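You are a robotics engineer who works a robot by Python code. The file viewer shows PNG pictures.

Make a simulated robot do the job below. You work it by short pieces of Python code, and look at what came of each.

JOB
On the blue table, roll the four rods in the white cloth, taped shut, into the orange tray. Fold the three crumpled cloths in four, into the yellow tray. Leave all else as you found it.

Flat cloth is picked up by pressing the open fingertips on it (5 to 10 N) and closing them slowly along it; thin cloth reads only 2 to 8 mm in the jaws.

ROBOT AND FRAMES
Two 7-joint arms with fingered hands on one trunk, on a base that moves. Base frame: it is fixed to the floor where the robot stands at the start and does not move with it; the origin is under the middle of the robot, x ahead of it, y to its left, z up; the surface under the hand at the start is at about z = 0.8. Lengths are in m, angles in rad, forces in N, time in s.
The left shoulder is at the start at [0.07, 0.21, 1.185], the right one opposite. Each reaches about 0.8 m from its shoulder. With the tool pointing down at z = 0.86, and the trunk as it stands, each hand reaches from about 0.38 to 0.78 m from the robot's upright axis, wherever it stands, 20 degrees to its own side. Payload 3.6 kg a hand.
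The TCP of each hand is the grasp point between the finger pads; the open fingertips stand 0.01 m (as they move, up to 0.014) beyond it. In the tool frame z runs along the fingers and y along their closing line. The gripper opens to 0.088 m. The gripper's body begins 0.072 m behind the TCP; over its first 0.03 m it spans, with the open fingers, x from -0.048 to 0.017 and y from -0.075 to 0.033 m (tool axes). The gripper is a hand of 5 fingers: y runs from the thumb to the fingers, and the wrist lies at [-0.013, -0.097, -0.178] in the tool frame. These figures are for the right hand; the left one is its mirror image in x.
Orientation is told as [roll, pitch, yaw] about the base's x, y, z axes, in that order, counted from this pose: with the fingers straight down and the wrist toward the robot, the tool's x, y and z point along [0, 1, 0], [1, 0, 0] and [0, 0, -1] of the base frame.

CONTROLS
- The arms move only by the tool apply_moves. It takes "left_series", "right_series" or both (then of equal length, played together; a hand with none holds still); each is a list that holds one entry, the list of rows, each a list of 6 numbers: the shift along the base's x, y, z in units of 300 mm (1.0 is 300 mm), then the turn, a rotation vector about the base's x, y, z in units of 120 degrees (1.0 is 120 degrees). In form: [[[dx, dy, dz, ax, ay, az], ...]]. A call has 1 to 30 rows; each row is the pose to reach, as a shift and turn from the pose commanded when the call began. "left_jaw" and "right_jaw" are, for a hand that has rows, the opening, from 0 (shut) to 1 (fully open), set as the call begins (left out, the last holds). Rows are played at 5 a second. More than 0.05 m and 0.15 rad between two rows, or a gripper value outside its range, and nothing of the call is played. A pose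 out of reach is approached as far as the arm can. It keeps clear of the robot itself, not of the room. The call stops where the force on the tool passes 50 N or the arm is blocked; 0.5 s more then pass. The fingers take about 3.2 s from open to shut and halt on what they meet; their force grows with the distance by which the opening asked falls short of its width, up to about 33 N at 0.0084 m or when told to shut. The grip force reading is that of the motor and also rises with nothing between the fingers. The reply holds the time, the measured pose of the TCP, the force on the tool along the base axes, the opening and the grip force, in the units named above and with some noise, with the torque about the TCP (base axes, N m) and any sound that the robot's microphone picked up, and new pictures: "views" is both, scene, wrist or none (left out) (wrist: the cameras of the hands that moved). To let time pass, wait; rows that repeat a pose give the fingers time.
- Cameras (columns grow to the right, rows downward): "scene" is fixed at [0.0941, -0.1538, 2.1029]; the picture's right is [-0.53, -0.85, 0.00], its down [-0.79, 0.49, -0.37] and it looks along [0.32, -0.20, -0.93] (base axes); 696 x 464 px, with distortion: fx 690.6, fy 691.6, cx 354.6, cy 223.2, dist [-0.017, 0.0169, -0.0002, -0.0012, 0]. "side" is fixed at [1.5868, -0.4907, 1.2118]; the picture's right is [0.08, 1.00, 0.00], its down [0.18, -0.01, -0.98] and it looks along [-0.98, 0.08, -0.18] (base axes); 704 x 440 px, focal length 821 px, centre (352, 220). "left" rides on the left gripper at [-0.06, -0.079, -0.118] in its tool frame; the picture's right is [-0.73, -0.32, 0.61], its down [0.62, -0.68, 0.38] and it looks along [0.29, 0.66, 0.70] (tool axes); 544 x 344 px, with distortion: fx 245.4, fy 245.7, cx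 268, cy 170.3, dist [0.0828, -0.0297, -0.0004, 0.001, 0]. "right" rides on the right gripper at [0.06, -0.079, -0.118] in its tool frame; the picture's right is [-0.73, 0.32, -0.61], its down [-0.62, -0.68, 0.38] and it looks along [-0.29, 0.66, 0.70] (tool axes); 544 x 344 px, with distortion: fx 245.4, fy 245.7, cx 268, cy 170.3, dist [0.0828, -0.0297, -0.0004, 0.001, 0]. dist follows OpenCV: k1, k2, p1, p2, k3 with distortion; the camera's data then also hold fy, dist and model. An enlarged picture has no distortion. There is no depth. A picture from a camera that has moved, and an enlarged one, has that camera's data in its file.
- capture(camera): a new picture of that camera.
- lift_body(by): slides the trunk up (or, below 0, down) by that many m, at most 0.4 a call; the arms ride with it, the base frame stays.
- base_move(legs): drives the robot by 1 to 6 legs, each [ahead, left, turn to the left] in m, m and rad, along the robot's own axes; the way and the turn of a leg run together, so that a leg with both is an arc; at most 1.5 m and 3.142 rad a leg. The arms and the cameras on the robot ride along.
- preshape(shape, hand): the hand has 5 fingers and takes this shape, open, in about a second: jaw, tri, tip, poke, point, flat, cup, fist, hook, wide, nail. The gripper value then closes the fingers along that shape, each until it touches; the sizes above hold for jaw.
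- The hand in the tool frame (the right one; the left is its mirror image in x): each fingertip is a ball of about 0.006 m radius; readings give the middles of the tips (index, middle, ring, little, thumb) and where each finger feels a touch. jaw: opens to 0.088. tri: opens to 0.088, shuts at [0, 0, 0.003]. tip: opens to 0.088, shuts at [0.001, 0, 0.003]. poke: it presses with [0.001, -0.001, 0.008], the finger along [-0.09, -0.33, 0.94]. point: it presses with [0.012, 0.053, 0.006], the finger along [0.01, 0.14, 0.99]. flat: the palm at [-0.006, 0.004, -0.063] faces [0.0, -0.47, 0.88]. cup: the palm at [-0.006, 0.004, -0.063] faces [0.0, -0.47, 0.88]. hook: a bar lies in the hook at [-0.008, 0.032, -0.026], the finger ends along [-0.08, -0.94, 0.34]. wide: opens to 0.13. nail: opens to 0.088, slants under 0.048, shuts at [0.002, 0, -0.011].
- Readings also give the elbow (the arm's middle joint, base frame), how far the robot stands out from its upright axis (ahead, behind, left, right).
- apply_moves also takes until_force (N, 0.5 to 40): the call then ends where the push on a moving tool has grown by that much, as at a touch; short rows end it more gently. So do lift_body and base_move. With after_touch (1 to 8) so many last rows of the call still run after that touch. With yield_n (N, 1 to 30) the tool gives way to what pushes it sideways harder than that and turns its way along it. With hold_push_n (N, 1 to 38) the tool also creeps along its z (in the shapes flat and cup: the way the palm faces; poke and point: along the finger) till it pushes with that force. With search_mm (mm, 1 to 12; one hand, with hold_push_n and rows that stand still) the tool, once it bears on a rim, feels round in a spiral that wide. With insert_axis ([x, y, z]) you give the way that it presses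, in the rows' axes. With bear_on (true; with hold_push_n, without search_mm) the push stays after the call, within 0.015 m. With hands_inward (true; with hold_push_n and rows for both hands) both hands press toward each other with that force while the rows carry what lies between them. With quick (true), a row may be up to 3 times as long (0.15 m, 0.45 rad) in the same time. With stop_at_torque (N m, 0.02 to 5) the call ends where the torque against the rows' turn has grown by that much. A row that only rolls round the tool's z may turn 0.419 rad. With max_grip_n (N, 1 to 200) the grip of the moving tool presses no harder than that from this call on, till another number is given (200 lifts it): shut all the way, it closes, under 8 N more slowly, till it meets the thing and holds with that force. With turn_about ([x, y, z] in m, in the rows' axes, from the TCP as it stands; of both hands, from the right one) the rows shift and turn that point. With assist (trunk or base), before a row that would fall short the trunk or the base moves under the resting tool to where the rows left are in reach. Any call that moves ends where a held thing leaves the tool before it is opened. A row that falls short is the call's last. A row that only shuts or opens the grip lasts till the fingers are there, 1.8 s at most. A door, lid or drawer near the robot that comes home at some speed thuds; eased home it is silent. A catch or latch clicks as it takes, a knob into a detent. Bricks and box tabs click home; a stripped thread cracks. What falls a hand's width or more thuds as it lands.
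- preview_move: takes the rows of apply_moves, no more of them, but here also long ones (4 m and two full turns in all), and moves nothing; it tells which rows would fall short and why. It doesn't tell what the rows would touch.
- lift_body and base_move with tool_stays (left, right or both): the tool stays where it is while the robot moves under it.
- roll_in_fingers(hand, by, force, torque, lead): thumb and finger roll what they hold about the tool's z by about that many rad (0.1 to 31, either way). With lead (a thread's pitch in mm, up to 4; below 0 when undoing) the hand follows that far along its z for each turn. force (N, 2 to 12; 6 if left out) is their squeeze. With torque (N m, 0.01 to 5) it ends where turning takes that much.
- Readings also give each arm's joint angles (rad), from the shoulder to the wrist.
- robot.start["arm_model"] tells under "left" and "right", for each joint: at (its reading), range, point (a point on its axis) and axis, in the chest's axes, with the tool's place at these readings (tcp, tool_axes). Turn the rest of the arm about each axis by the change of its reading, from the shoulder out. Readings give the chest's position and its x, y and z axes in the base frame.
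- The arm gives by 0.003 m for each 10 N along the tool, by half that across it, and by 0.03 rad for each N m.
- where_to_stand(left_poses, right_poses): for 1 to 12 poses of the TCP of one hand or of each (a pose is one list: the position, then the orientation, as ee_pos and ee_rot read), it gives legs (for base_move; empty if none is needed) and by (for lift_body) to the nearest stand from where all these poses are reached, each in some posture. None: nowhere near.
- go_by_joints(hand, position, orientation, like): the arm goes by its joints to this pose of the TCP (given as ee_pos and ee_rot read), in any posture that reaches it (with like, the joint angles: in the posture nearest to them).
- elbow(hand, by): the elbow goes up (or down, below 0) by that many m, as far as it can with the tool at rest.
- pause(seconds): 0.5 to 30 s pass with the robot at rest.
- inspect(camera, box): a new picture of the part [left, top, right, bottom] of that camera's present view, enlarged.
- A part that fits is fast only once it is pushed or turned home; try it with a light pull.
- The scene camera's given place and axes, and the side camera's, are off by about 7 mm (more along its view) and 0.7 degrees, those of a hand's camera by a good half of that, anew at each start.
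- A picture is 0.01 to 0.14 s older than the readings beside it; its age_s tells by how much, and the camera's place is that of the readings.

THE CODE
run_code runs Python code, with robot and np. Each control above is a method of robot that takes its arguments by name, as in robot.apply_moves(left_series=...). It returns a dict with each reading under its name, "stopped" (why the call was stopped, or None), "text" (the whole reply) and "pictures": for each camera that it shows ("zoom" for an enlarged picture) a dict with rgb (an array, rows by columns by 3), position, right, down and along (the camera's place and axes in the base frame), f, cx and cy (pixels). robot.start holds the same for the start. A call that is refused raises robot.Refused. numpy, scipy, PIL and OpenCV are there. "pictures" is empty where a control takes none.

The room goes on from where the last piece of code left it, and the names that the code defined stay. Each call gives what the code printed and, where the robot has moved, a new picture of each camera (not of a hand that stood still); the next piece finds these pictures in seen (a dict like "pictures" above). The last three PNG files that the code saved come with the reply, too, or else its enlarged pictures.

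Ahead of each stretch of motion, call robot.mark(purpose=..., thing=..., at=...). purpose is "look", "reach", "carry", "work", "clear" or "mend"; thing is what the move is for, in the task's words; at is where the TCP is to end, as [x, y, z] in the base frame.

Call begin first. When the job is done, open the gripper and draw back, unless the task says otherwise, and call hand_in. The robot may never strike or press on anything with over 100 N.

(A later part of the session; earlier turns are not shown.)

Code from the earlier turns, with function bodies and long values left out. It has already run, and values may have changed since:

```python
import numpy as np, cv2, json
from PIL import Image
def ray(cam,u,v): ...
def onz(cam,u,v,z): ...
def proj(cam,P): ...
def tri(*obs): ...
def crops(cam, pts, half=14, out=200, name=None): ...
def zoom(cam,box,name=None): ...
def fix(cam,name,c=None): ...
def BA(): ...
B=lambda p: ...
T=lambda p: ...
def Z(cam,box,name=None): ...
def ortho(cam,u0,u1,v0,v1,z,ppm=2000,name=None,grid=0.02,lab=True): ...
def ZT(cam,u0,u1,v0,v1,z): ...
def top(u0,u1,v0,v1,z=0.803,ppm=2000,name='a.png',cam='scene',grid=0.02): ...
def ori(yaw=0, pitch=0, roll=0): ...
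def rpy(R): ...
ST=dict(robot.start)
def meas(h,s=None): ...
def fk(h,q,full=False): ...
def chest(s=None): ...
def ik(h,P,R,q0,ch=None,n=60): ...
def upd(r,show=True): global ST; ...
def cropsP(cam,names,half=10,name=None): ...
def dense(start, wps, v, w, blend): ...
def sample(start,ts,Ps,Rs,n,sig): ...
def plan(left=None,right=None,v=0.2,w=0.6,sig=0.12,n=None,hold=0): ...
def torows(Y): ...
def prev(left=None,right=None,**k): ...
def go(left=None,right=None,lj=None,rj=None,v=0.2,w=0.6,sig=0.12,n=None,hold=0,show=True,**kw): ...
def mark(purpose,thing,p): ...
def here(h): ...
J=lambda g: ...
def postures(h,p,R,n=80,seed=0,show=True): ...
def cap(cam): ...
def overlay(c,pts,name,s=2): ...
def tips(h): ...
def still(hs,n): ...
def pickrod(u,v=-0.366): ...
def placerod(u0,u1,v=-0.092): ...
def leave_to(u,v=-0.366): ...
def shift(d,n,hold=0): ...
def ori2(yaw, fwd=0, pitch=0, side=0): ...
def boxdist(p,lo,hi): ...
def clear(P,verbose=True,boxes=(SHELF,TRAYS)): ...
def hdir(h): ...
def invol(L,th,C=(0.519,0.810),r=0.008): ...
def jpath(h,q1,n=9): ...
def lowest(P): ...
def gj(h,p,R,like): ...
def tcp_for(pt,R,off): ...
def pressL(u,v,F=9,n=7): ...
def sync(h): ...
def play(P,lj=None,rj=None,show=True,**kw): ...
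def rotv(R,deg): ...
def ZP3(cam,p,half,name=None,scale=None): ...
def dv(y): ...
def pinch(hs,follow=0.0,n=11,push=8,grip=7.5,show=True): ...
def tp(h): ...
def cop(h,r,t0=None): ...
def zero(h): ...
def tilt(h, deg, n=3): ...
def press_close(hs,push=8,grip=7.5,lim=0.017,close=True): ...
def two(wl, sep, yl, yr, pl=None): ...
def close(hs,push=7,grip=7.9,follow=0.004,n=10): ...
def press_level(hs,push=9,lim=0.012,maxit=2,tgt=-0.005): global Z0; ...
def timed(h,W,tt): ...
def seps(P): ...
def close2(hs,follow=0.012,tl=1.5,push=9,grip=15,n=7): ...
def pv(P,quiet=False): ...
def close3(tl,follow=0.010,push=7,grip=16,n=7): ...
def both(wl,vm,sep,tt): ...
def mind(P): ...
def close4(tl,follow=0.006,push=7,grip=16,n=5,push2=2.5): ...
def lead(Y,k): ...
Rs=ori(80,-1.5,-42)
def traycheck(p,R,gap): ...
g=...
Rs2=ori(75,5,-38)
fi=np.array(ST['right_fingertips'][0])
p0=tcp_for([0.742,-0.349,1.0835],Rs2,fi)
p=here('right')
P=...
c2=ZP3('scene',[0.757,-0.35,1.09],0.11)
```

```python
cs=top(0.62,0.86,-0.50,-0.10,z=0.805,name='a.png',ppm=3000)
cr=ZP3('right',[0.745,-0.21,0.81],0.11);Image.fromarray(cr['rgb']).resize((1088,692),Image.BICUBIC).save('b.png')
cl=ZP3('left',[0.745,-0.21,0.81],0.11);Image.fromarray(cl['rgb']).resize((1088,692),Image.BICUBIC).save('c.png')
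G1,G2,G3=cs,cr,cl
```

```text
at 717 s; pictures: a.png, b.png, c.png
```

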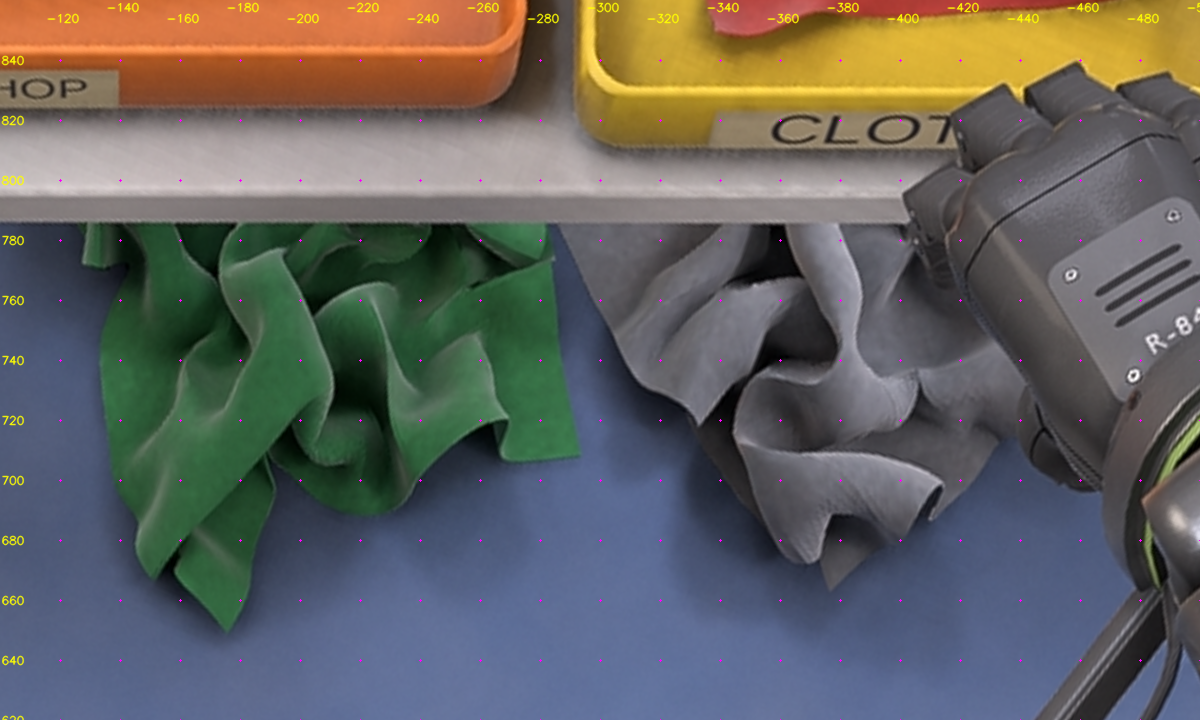

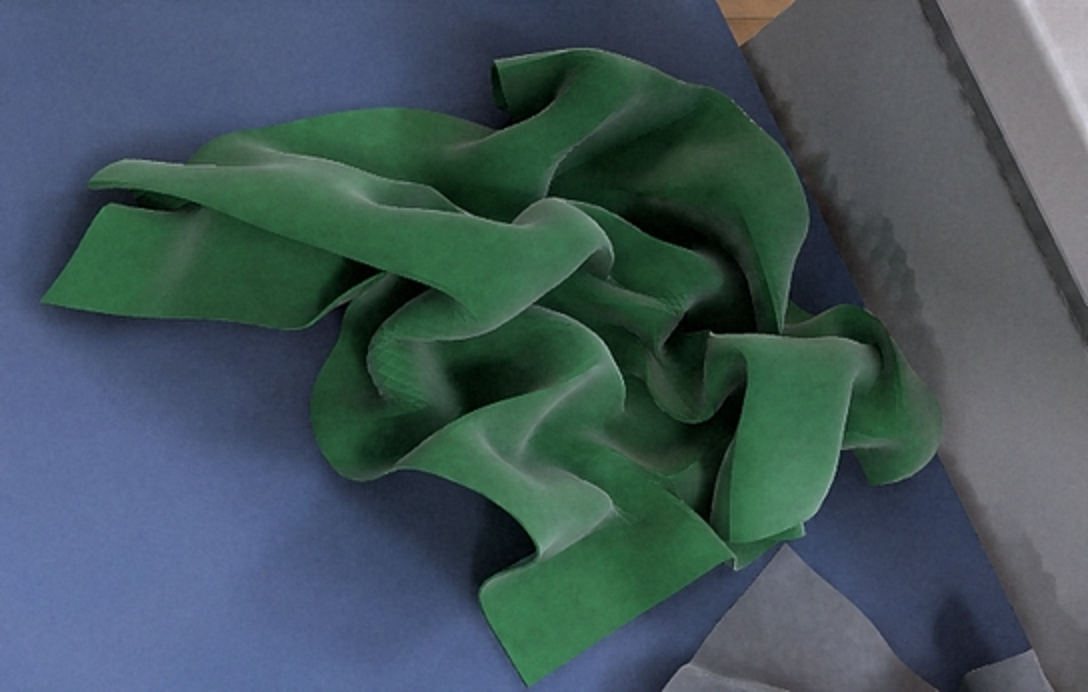

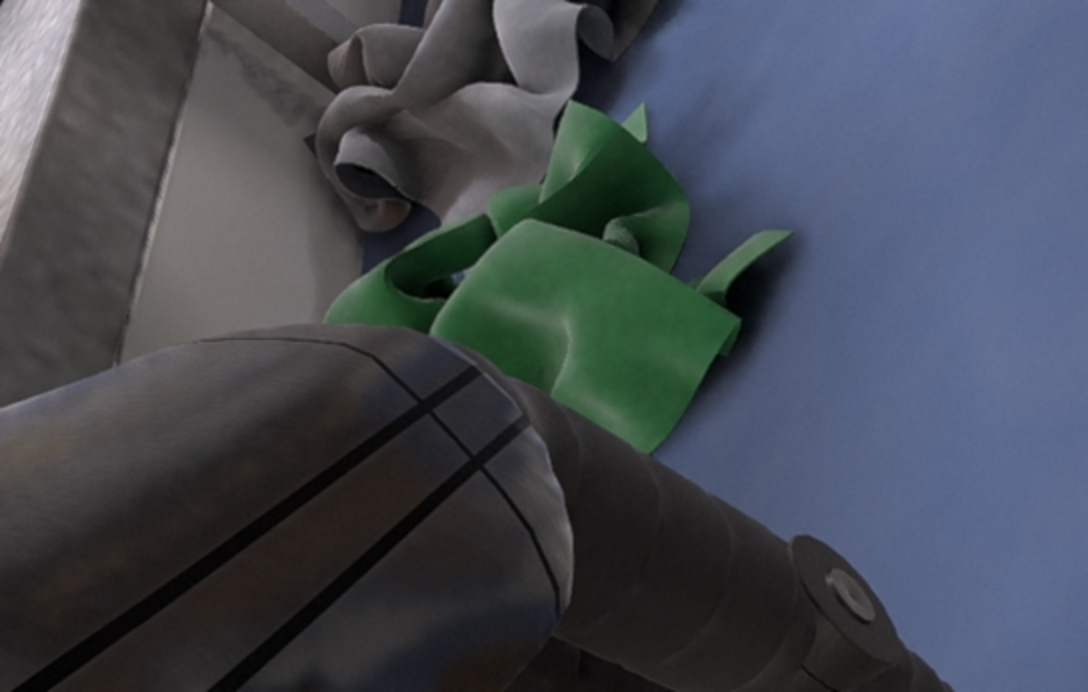

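```python
def op(cam,px,py,u1,v1,ppm,z):
    q=proj(cam,[B([u1-py/ppm,v1-px/ppm,z])])[0];return (cam,q[0],q[1])
for nm,a,b in [('A',(227,632),(42,301)),('A side',(175,570),(107,205)),('A edge',(275,490),(303,329)),('pleat tip',(157,579),(89,186)),('B',(579,456),(528,686)),('B edge',(503,459),(480,595)),('ridge',(507,418),(538,553)),('ridge far',(478,336),(612,508)),('B side',(553,262),(733,558))]:
    p,e=tri(op(G1,*a,0.86,-0.10,3000,0.805),(G2,b[0]/2,b[1]/2));print(nm,T(p),e)
```

```text
A [ 0.6496 -0.1757  0.804 ] [0.0002, 0.0002]
A side [ 0.6659 -0.158   0.8123] [0.001, 0.001]
A edge [ 0.6972 -0.1916  0.8033] [0.0003, 0.0003]
pleat tip [ 0.6644 -0.1522  0.8106] [0.0003, 0.0003]
B [ 0.7104 -0.2937  0.7999] [0.0001, 0.0001]
B edge [ 0.7086 -0.268   0.8015] [0.0, 0.0]
ridge [ 0.7105 -0.2667  0.8265] [0.0002, 0.0002]
ridge far [ 0.7447 -0.2585  0.8108] [0.0005, 0.0005]
B side [ 0.767  -0.2829  0.8159] [0.0003, 0.0003]
at 717 s; pictures: none, as the robot has not moved
```

```python
pA=np.array([0.672,-0.179,0.8116]);pB=np.array([0.734,-0.279,0.8116])
Lw=[([0.55,0.0,0.90],ori(-50,-3)),([0.62,-0.14,0.865],ori(-22,-4)),(pA+[-0.008,0,0.022],ori(-14,-2))]
Rw=[([0.555,-0.33,1.02],ori(25,-15)),([0.60,-0.30,0.88],ori(22,-14)),([0.69,-0.29,0.845],ori(22,-12)),(pB+[-0.004,0,0.020],ori(22,-7))]
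P=plan(left=Lw,right=Rw,v=0.2);print(mind(P).min())
Pl=plan(left=Lw+[(pA,ori(-14,-0.5))],right=Rw+[(pB,ori(22,-0.5))],v=0.2)
if pv(Pl) and pv(P):
    mark('reach','green cloth',pB);play(P,lj=J(0.024),rj=J(0.027))
    cl=cap('left');cr=cap('right')
    a=ortho(cl,0.63,0.73,-0.23,-0.12,0.804,6000,None,0.01);b=ortho(cr,0.69,0.79,-0.33,-0.22,0.802,6000,None,0.01)
    Image.fromarray(np.hstack([a[:600,:660],b[:600,:660]])).save('a.png');print(tp('left'),tp('right'))
```

```text
0.027
['every row is in reach'] 14
left shelf clearance (np.float64(0.049), 13, 0) ik err 0.0001 q [ 1.41 -0.08 -1.73  0.8   1.06 -0.87  0.88] elbow [0.3775 0.059  1.0524]
right shelf clearance (np.float64(0.011), 12, 0) ik err 0.0002 q [ 1.39  0.38 -1.65  0.71  1.62 -0.69 -0.07] elbow [ 0.3698 -0.395   1.0526]
hands apart 0.028 13
left table clearance (np.float64(0.007), 13, 5)
right table clearance (np.float64(0.007), 13, 5)
['every row is in reach'] 13
left shelf clearance (np.float64(0.049), 12, 0) ik err 0.0002 q [ 1.46 -0.02 -1.74  0.95  1.01 -0.91  0.97] elbow [0.3822 0.0776 1.0659]
right shelf clearance (np.float64(0.012), 12, 0) ik err 0.0002 q [ 1.42  0.51 -1.68  0.95  1.48 -0.58  0.13] elbow [ 0.3575 -0.433   1.0616]
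hands apart 0.027 12
left table clearance (np.float64(0.03), 12, 5)
right table clearance (np.float64(0.031), 12, 5)
t=720.7 stop=None
  l [ 0.6641 -0.1801  0.8334] ypr [-14.1  -2.   -0.4] F [-0.8 -0.6 -0.2] gap 0.0241 grip 0.1
  r [ 0.7298 -0.2794  0.8312] ypr [22.2 -7.1 -0.1] F [-1.   0.   0.1] gap 0.0281 grip 0.1
[[ 0.6803 -0.1891  0.8314]
 [ 0.6843 -0.1748  0.8309]
 [ 0.6881 -0.1623  0.8331]
 [ 0.693  -0.1505  0.8432]
 [ 0.646  -0.1753  0.8293]] [[ 0.7467 -0.2678  0.8303]
 [ 0.7518 -0.2804  0.8312]
 [ 0.7568 -0.293   0.8341]
 [ 0.7627 -0.3051  0.8432]
 [ 0.7122 -0.287   0.8269]]
at 721 s; pictures: scene, right, left, side, a.png
```

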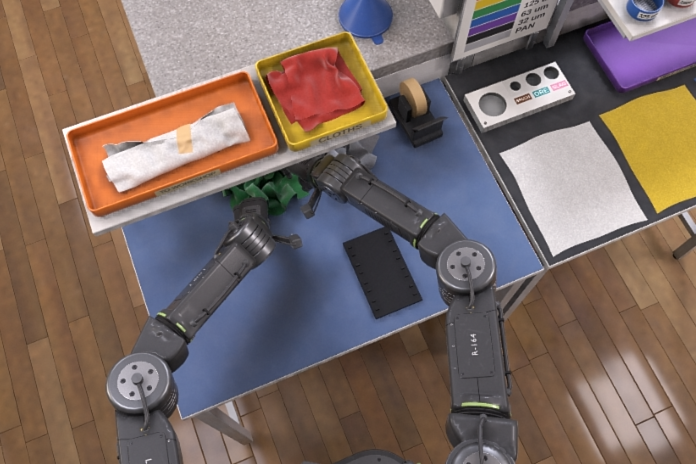

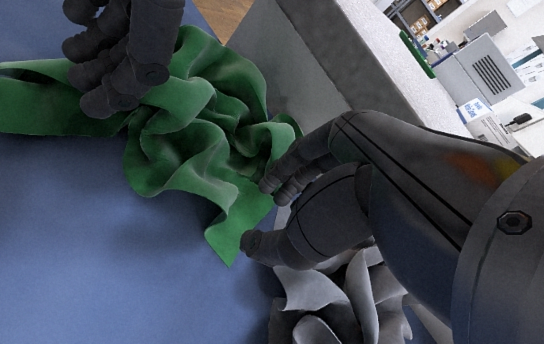

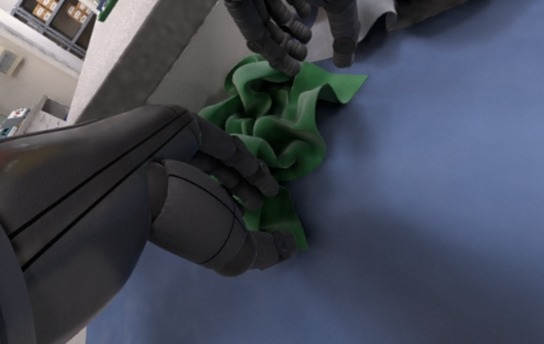

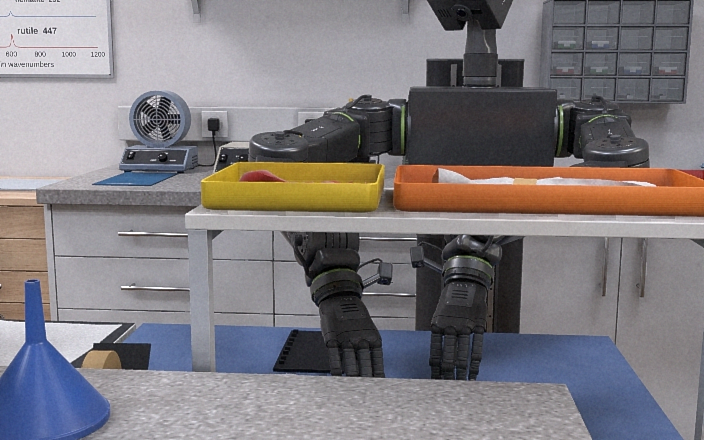

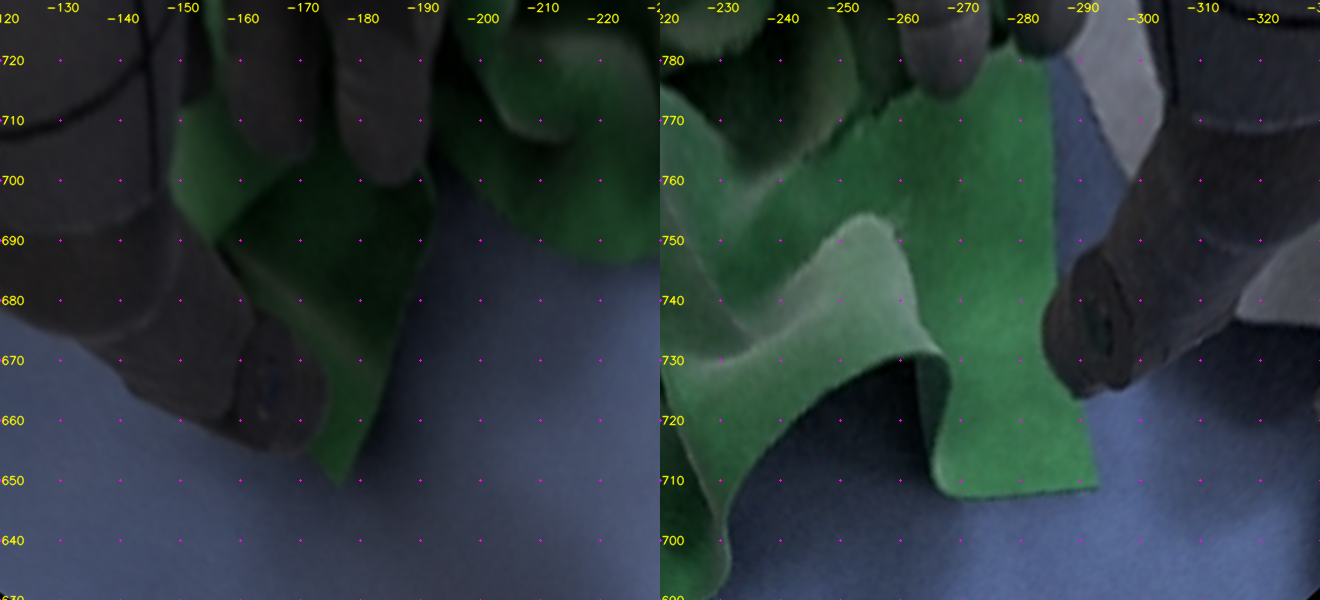

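```python
pA=np.array([0.674,-0.178,0.8116]);pB=np.array([0.734,-0.277,0.8116])
P=plan(left=[(pA+[-0.007,0,0.008],ori(-12,-0.5)),(pA,ori(-12,-0.5))],right=[(pB+[0,0,0.008],ori(22,-2)),(pB,ori(22,-0.5))],v=0.05,sig=0.08)
if pv(P):
    play(P)
    r=press_level(['left','right'],push=6,lim=0.015,maxit=1,tgt=-0.001)
    print(tp('left'),tp('right'))
    ZP3('left',pA,0.04,'a.png');ZP3('right',pB,0.04,'b.png');ZP3('right',pA,0.04,'c.png')
```

```text
['every row is in reach'] 4
left shelf clearance (np.float64(0.048), 2, 0) ik err 0.0001 q [ 1.4  -0.08 -1.71  0.8   1.02 -0.9   0.91] elbow [0.3786 0.058  1.0492]
right shelf clearance (np.float64(0.008), 1, 0) ik err 0.0002 q [ 1.4   0.38 -1.65  0.73  1.59 -0.7  -0.04] elbow [ 0.3708 -0.3979  1.0514]
hands apart 0.022 3
left table clearance (np.float64(0.007), 3, 5)
right table clearance (np.float64(0.007), 3, 5)
t=722.1 stop=None
  l [ 0.6737 -0.1776  0.8117] ypr [-12.   -0.4  -0.1] F [-0.9 -0.7  0.8] gap 0.0241 grip 0.1
  r [ 0.7336 -0.2771  0.8117] ypr [22.1 -0.5 -0.2] F [-0.5 -0.1  0.6] gap 0.0281 grip 0.1
cop {'left': (array([ 0.0075, -0.0064]), np.float64(-7.2)), 'right': (array([ 0.0014, -0.0025]), np.float64(-4.4))} [[None, None, None, None, [-0.0033, -0.0223, 0.0096]], None]
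[[ 0.6902 -0.186   0.808 ]
 [ 0.6923 -0.1723  0.8079]
 [ 0.6964 -0.1583  0.8108]
 [ 0.7018 -0.1471  0.8201]
 [ 0.6554 -0.1735  0.8069]] [[ 0.7494 -0.2648  0.808 ]
 [ 0.7539 -0.2773  0.8069]
 [ 0.7604 -0.2905  0.8111]
 [ 0.7671 -0.3022  0.8201]
 [ 0.7152 -0.2847  0.8083]]
at 723 s; pictures: scene, right, left, side, a.png, b.png, c.png
```

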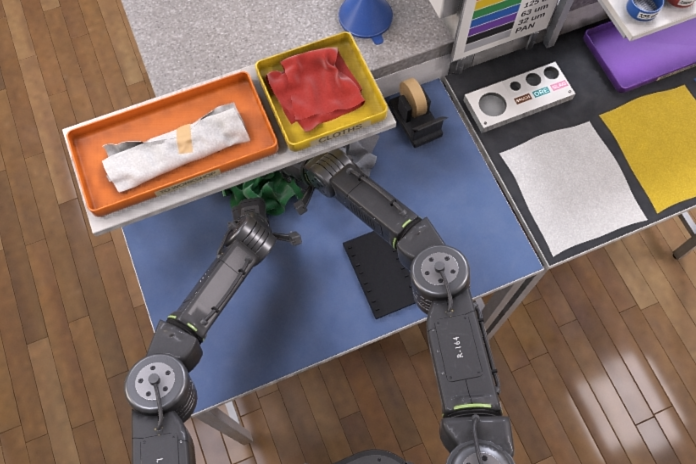

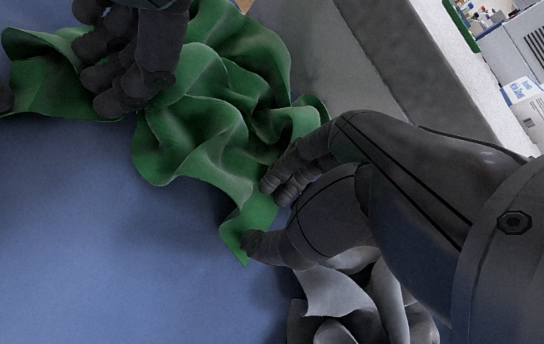

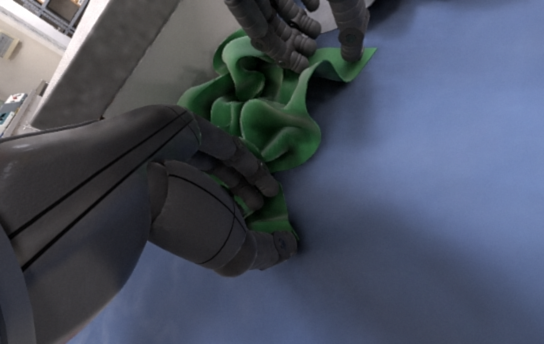

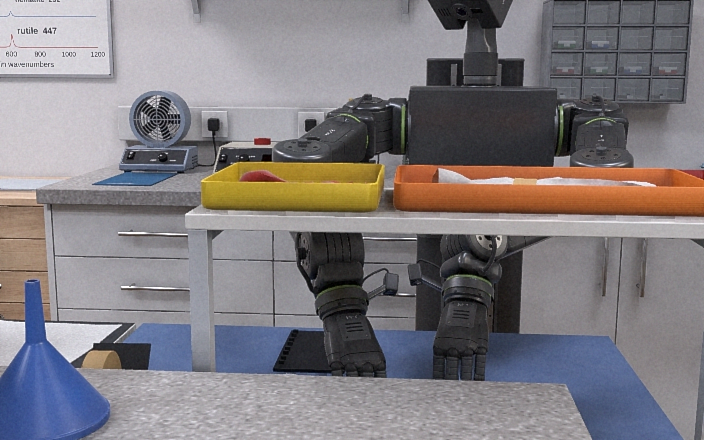

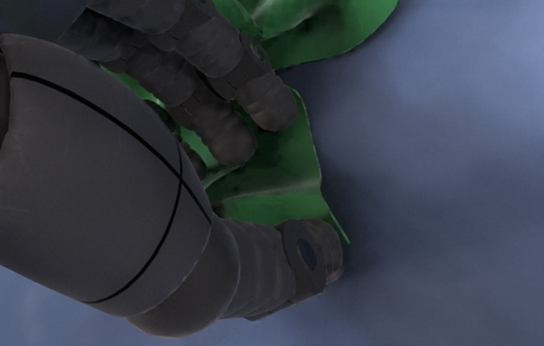

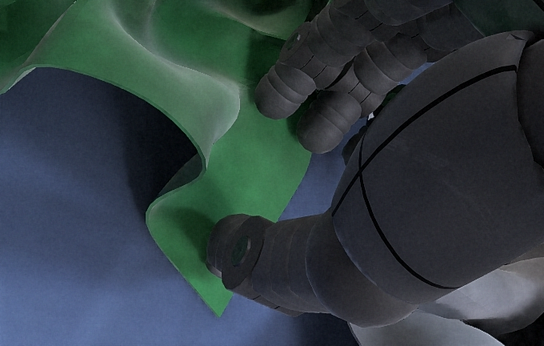

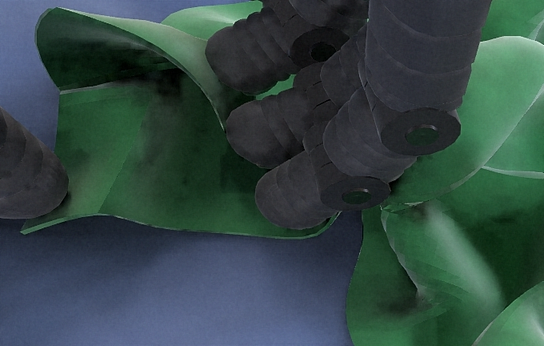

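```python
mark('work','green cloth',pB)
r=close4({'left':(0,0.3),'right':(0,0.3)},follow=0.003,push=5.0,n=5)
print(ST['left_fingertips'],ST['right_fingertips'])
ZP3('left',pA,0.04,'a.png');ZP3('right',pB,0.04,'b.png');ZP3('right',pA,0.04,'c.png');
```

```text
['stopped in row 1 (right hand): the held thing left the tool; the commanded pose is now the measured one']
{'left': ([[0.0077, 0.003], [0.0047, 0.0035], [-0.0034, 0.0021]], 16.3), 'right': ([[0.0098, 0.0037], [-0.001, 0.0034], [-0.001, 0.002]], 0.0)}
{'left': ([[0.0077, 0.003], [0.0047, 0.0035], [-0.0034, 0.0021]], 15.6), 'right': ([[-0.0003, 0.0031], [-0.0073, 0.0011], [0.0131, -0.0029]], 15.7)}
t=726.6 stop=None
  l [ 0.675  -0.1777  0.8108] ypr [-12.   -0.5  -0. ] F [-0.3  0.6  3.3] gap 0.0000 grip 15.6
  r [ 0.7344 -0.2767  0.81  ] ypr [22.  -0.5 -0. ] F [-0.   0.2  0.1] gap 0.0000 grip 15.7
[[-0.0055, 0.0077, 0.003], [0.009, 0.0047, 0.0035], [0.0231, 0.0016, 0.0005], [0.0357, 0.0037, -0.0106], [0.0004, -0.0034, 0.0021]] [[0.0081, -0.0003, 0.0031], [-0.0091, -0.0073, 0.0011], [-0.0225, 0.0001, 0.0], [-0.0359, 0.0002, -0.011], [-0.0018, 0.0131, -0.0029]]
at 727 s; pictures: scene, right, left, side, a.png, b.png, c.png
```

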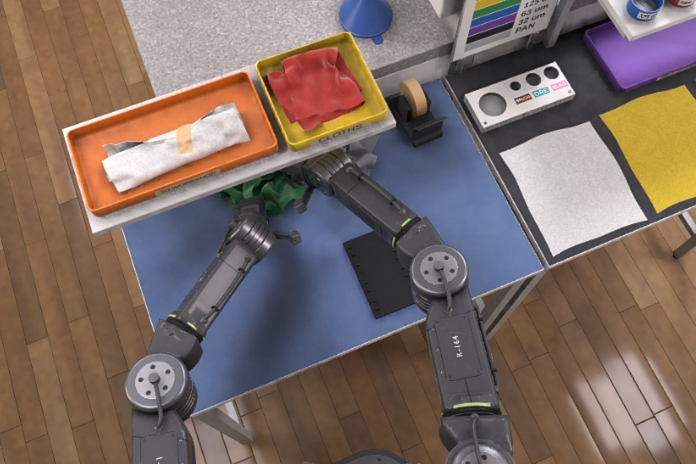

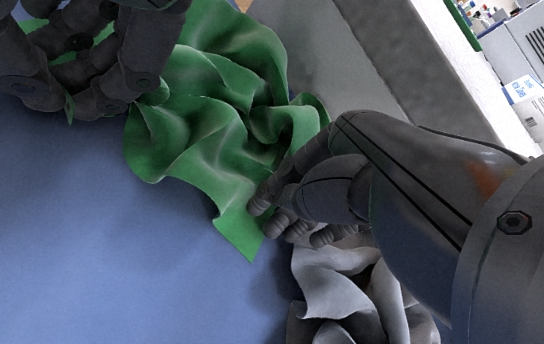

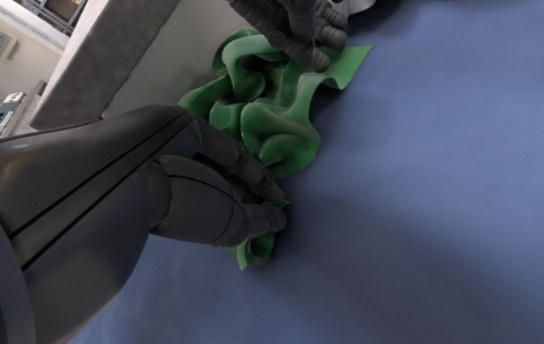

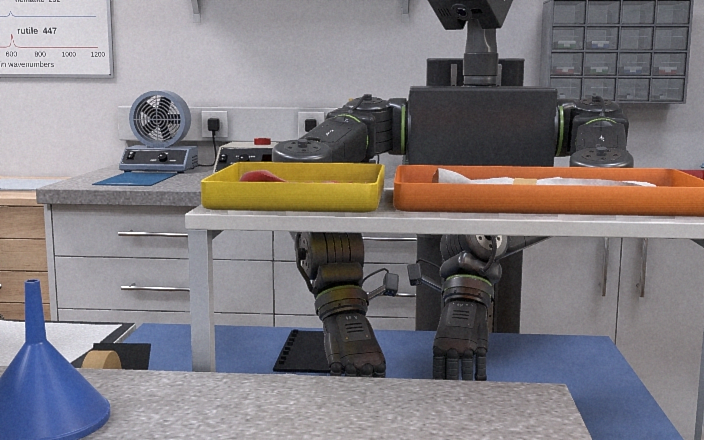

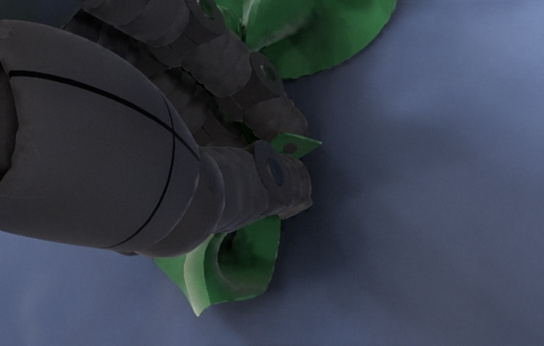

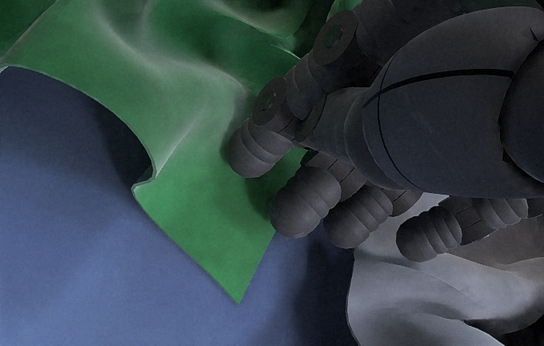

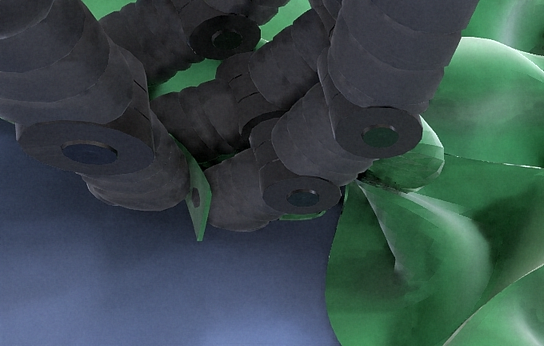

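```python
mark('mend','green cloth',[0.71,-0.28,0.813])
Rr=ori(22,6)
p=here('right')
play({'right':shift(np.array([0,0,0.012]),2,2)},rj=J(0.022),show=False);print(ST['right_fingertips'])
fi=np.array(ST['right_fingertips'][0])
cr=cap('right');ortho(cr,0.67,0.77,-0.33,-0.22,0.802,6000,'a.png',0.01);
```

```text
[[0.0073, 0.0179, 0.005], [-0.0092, 0.0134, 0.0023], [-0.0221, 0.017, 0.0001], [-0.0356, 0.0187, -0.0093], [-0.0022, -0.0178, 0.0014]]
at 729 s; pictures: scene, right, side, a.png
```

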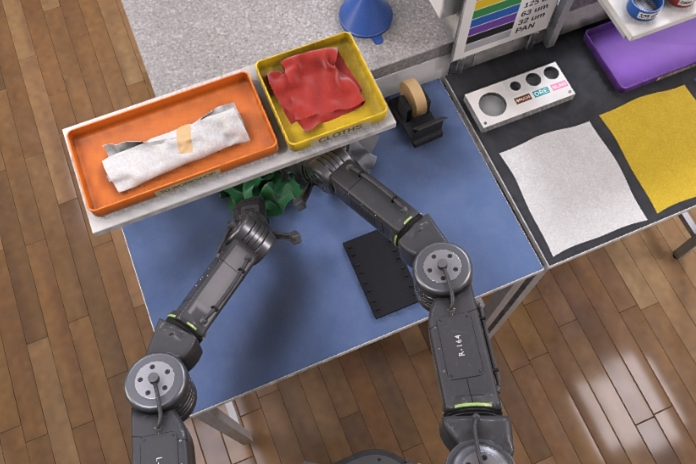

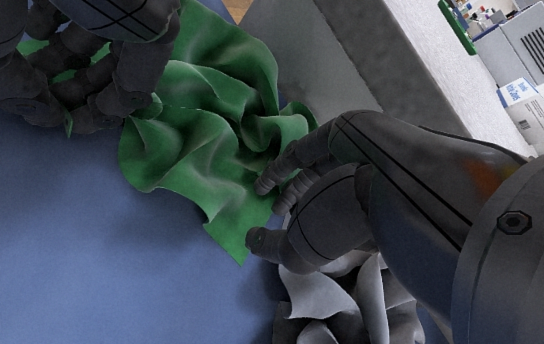

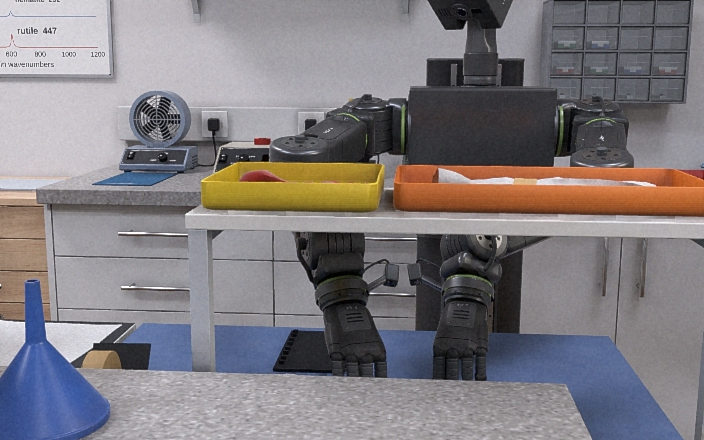

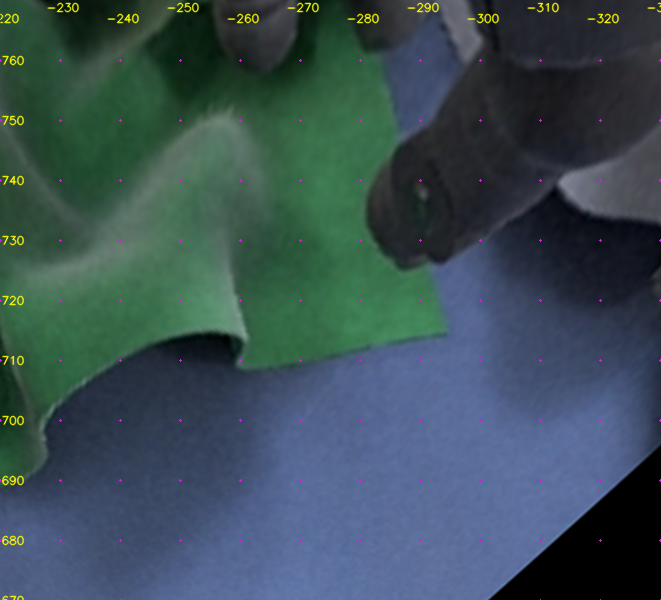

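```python
Rr=ori(22,4);fi=np.array([0.006,0.017,0.003])
p0=tcp_for([0.7225,-0.268,0.8085],Rr,fi)
P=plan(right=[(p0+[0,0,0.008],Rr),(p0,Rr,0.04)],v=0.08,sig=0.08)
if pv(P):
    play(P,show=False);r=play(still(['right'],2),hold_push_n=4);print(tp('right'))
    # left hand lifts a little first
    go(left=[([0.672,-0.172,0.826],ori(-14,-2))],v=0.06,show=False);print(ST['left_fingertips'],ST['left_grip_force'])
    ZP3('right',[0.70,-0.22,0.81],0.07,'a.png');ZP3('left',[0.68,-0.19,0.82],0.05,'b.png')
```

```text
['every row is in reach'] 4
right shelf clearance (np.float64(0.0), 1, 0) ik err 0.0001 q [ 1.42  0.44 -1.67  0.87  1.54 -0.78  0.07] elbow [ 0.3656 -0.4162  1.0598]
right table clearance (np.float64(0.005), 3, 5)
at 729 s; pictures: scene, side
```

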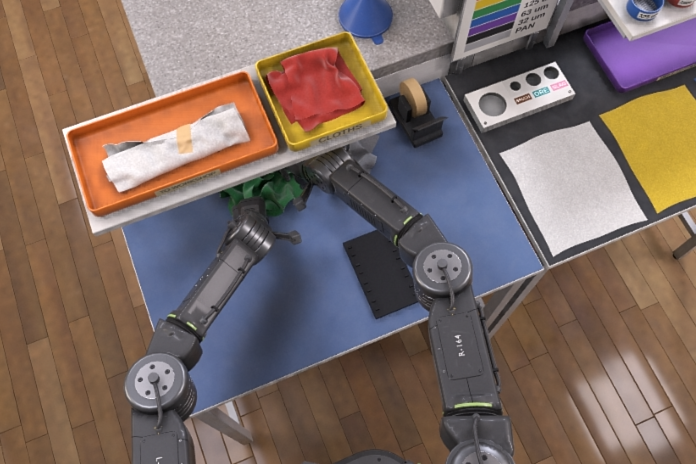

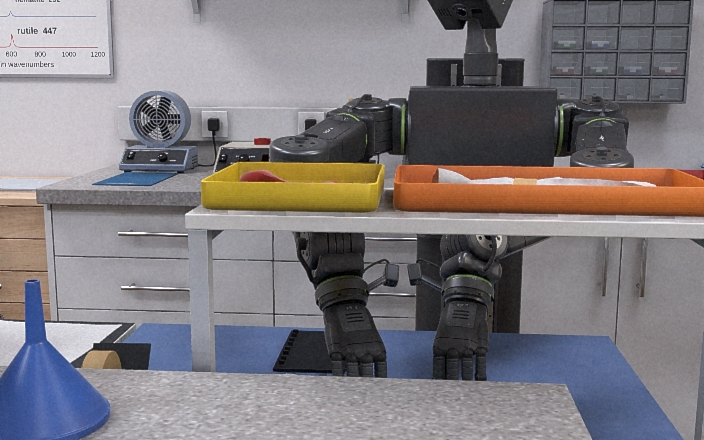

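```python
Rr=ori(22,2.5)
p0=tcp_for([0.7225,-0.268,0.8085],Rr,fi)
P=plan(left=[([0.670,-0.160,0.826],ori(-18,-2))],right=[(p0+[0.001,0,0.006],ori(22,-2)),(p0,Rr,0.03)],v=0.08,sig=0.06)
ok=pv(P)
import io,contextlib
if True:
    play(P,show=False);r=play(still(['right'],2),hold_push_n=4);print(tp('right'));print(ST['left_fingertips'],ST['left_grip_force'])
    ZP3('right',[0.70,-0.22,0.81],0.07,'a.png');ZP3('left',[0.68,-0.19,0.82],0.05,'b.png')
```

```text
['every row is in reach'] 4
left shelf clearance (np.float64(0.045), 3, 0) ik err 0.0001 q [ 1.4   0.05 -1.64  0.98  0.98 -0.89  0.83] elbow [0.3825 0.0977 1.0502]
right shelf clearance (np.float64(0.006), 0, 0) ik err 0.0001 q [ 1.42  0.47 -1.68  0.91  1.52 -0.74  0.1 ] elbow [ 0.3632 -0.4224  1.0596]
hands apart 0.021 0
left table clearance (np.float64(0.008), 0, 5)
right table clearance (np.float64(0.005), 3, 5)
t=731.0 stop=None
  l [ 0.6695 -0.1597  0.8262] ypr [-17.9  -1.6   0.1] F [-0.5 -1.2 -0.8] gap 0.0000 grip 16.5
  r [ 0.7089 -0.2796  0.8115] ypr [22.   2.5 -0.1] F [ 0.4 -0.4  3.6] gap 0.0209 grip 0.1
[[ 0.7228 -0.2682  0.8067]
 [ 0.728  -0.2821  0.8075]
 [ 0.7329 -0.2937  0.8107]
 [ 0.7399 -0.3054  0.82  ]
 [ 0.6917 -0.2861  0.8093]]
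[[-0.0055, 0.0077, 0.003], [0.0094, 0.0049, 0.0048], [0.0231, 0.0016, 0.0005], [0.0357, 0.0037, -0.0106], [0.0002, -0.0017, 0.0014]] 16.5
at 731 s; pictures: scene, right, left, side, a.png, b.png
```

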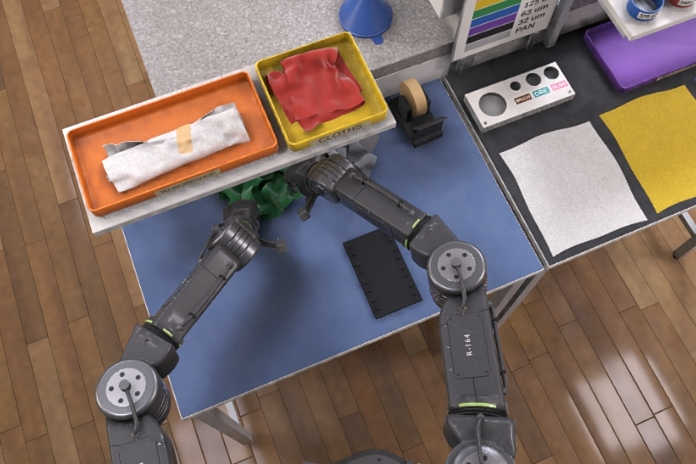

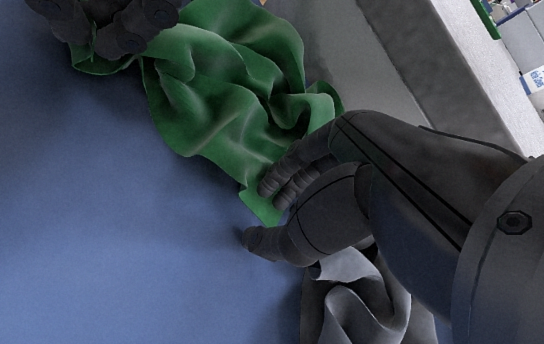

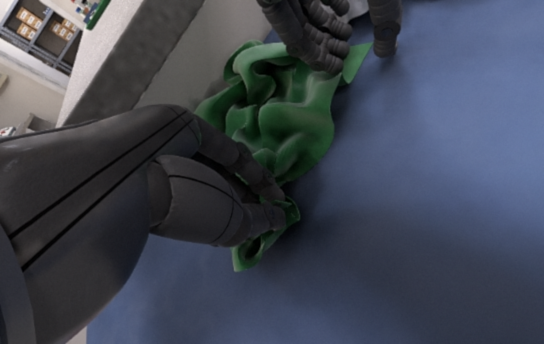

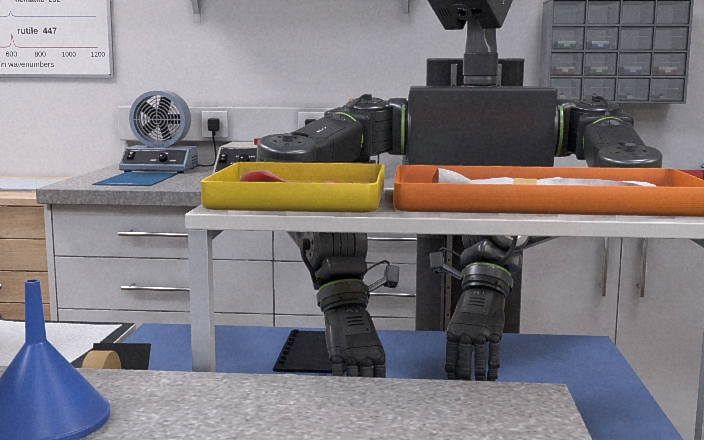

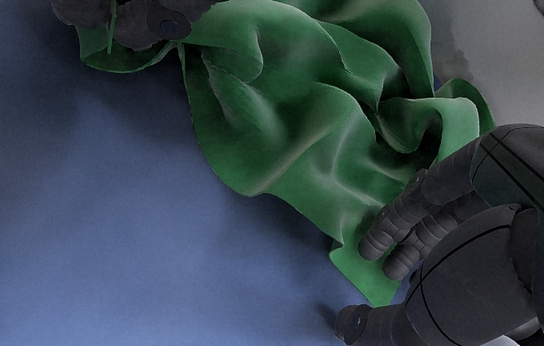

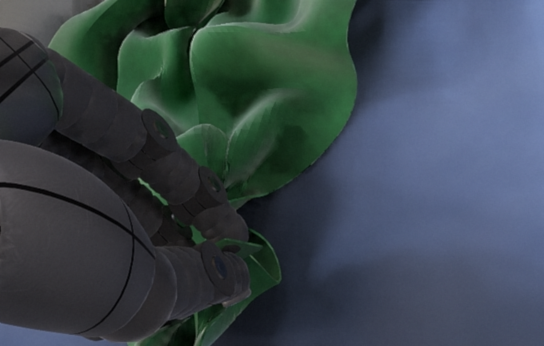

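```python
zr=here('right')[2]-0.0004;pr=here('right');print(pr)
Lw=[([0.625,-0.085,0.832],ori(-42,-2)),([0.545,-0.018,0.832],ori(-72,-2))]
Rw=[([0.645,-0.262,zr],ori(20,2.5)),([0.535,-0.232,zr],ori(18,2.5))]
tt=[1.2,1.5]
P=plan(left=timed('left',Lw,tt),right=timed('right',Rw,tt));seps(P)
if pv(P):
    mark('work','green cloth',Rw[-1][0]);play(P);print(tp('right'),ST['left_fingertips'])
    top(0.48,0.80,-0.34,0.06,name='a.png',ppm=2500);ZP3('right',[0.56,-0.2,0.81],0.06,'b.png');ZP3('left',[0.56,-0.07,0.82],0.08,'c.png')
```

```text
[ 0.7088 -0.2796  0.8102]
sep [0.129 0.135 0.143 0.152 0.16  0.169 0.177 0.183 0.187 0.192 0.196 0.201 0.205 0.21  0.214 0.215]
['every row is in reach'] 16
left shelf clearance (np.float64(0.046), 0, 0) ik err 0.0001 q [ 1.33  0.72 -1.55  1.61  1.7  -0.82 -0.5 ] elbow [0.3223 0.2907 1.0477]
right shelf clearance (np.float64(0.014), 0, 0) ik err 0.0001 q [ 1.46  0.81 -1.8   1.91  0.85 -0.94  1.06] elbow [ 0.3101 -0.5126  1.0739]
hands apart 0.039 0
left table clearance (np.float64(0.023), 0, 5)
right table clearance (np.float64(0.003), 0, 5)
t=734.8 stop=None
  l [ 0.5443 -0.017   0.8323] ypr [-72.1  -1.7  -0.3] F [-0.1 -1.1 -0.3] gap 0.0000 grip 15.8
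  r [ 0.5356 -0.2312  0.8114] ypr [18.1  2.3  0. ] F [1.4 0.2 3.7] gap 0.0213 grip 0.1
[[ 0.5496 -0.221   0.8075]
 [ 0.5561 -0.2354  0.8072]
 [ 0.5586 -0.2469  0.8106]
 [ 0.5647 -0.2591  0.8199]
 [ 0.518  -0.2365  0.8091]] [[-0.0057, 0.0092, 0.0027], [0.0084, 0.0035, 0.0033], [0.0231, 0.0016, 0.0005], [0.0357, 0.0037, -0.0106], [-0.0009, -0.0023, 0.0025]]
at 735 s; pictures: scene, right, left, side, a.png, b.png, c.png
```

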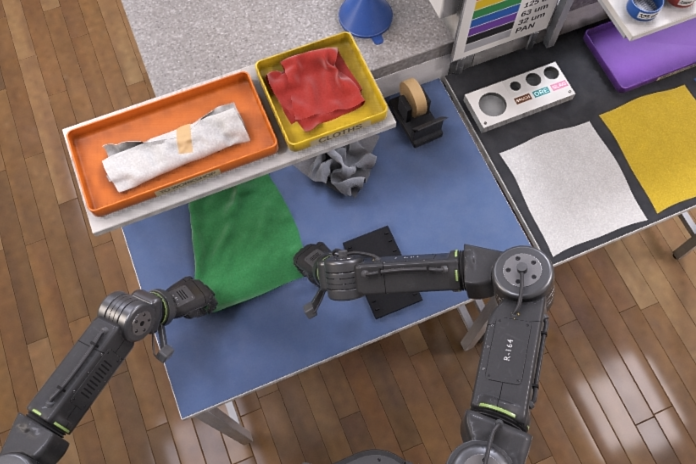

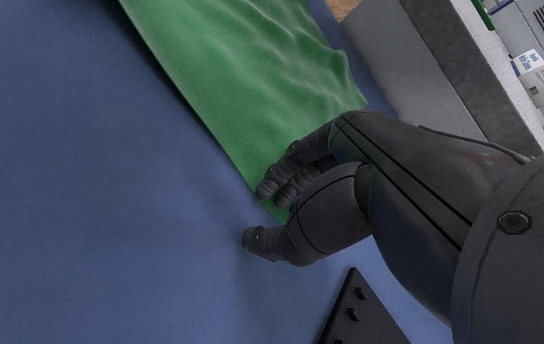

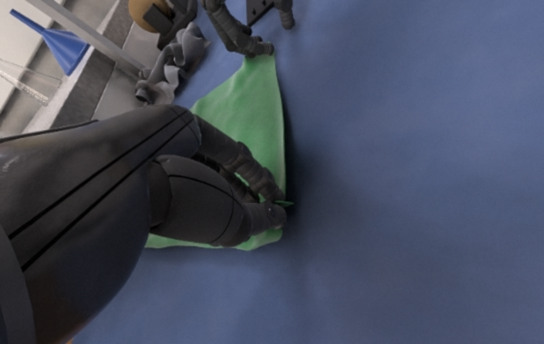

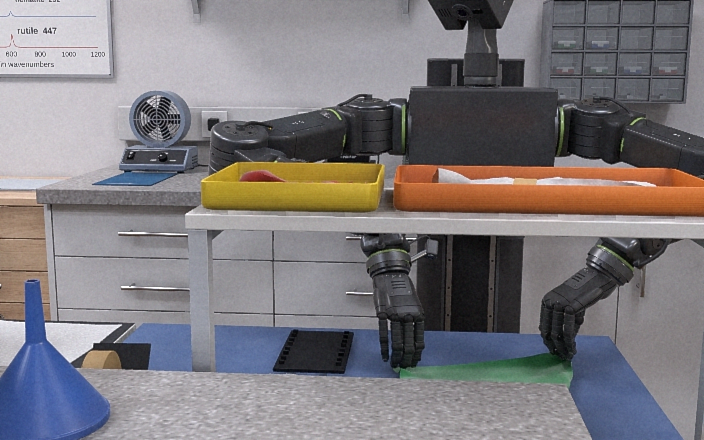

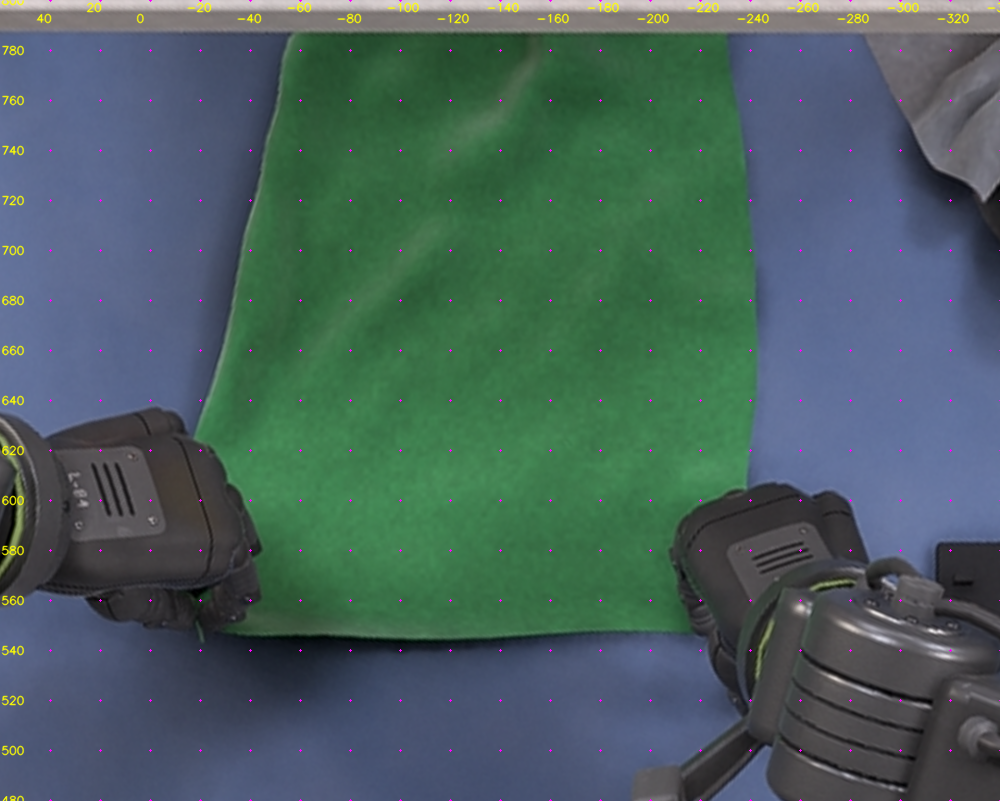

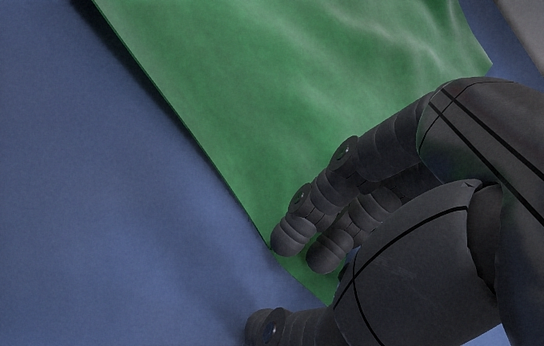

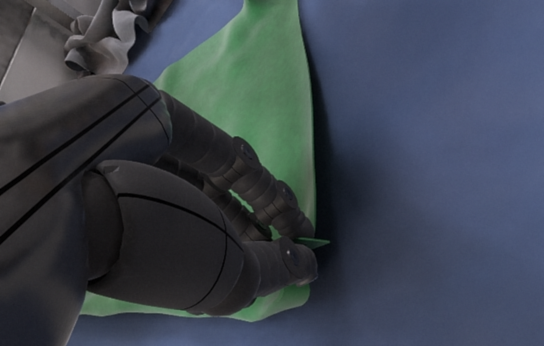

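```python
Rw=[([0.537,-0.230,0.828],ori(26,2)),([0.552,-0.216,0.835],ori(70,0)),([0.552,-0.214,0.828],ori(86,-0.5))]
Lw=[([0.546,-0.030,0.828],ori(-80,-2))]
P=plan(left=Lw,right=Rw,v=0.12,w=0.66)
if pv(P):
    mark('reach','green cloth',[0.552,-0.214,0.8116]);play(P,rj=J(0.040));print(tp('right'))
    cr=cap('right');ortho(cr,0.51,0.61,-0.28,-0.16,0.801,6000,'a.png',0.01);top(0.48,0.80,-0.34,0.06,name='b.png',ppm=2500)
    Image.fromarray(cr['rgb']).resize((1088,688),Image.BICUBIC).save('c.png')
```

```text
['every row is in reach'] 11
left shelf clearance (np.float64(0.075), 10, 0) ik err 0.0002 q [ 1.3   0.66 -1.5   1.52  1.78 -0.9  -0.7 ] elbow [0.3311 0.2749 1.0377]
right shelf clearance (np.float64(0.059), 10, 0) ik err 0.0002 q [ 1.43  0.7  -1.67  1.44  2.03 -0.93 -0.99] elbow [ 0.3295 -0.4855  1.0667]
hands apart 0.053 10
left table clearance (np.float64(0.024), 9, 5)
right table clearance (np.float64(0.008), 0, 5)
t=738.4 stop=None
  l [ 0.5462 -0.0307  0.828 ] ypr [-79.9  -1.7  -0.4] F [-0.1 -1.1 -0.8] gap 0.0000 grip 15.6
  r [ 0.552  -0.2149  0.8267] ypr [86.1 -0.4 -0.1] F [-0.2  0.2  0.1] gap 0.0394 grip 0.0
[[ 0.5487 -0.1887  0.8237]
 [ 0.5626 -0.1895  0.8236]
 [ 0.5772 -0.1909  0.8267]
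 [ 0.5894 -0.1906  0.8375]
 [ 0.5501 -0.2419  0.8236]]
at 738 s; pictures: scene, right, left, side, a.png, b.png, c.png
```

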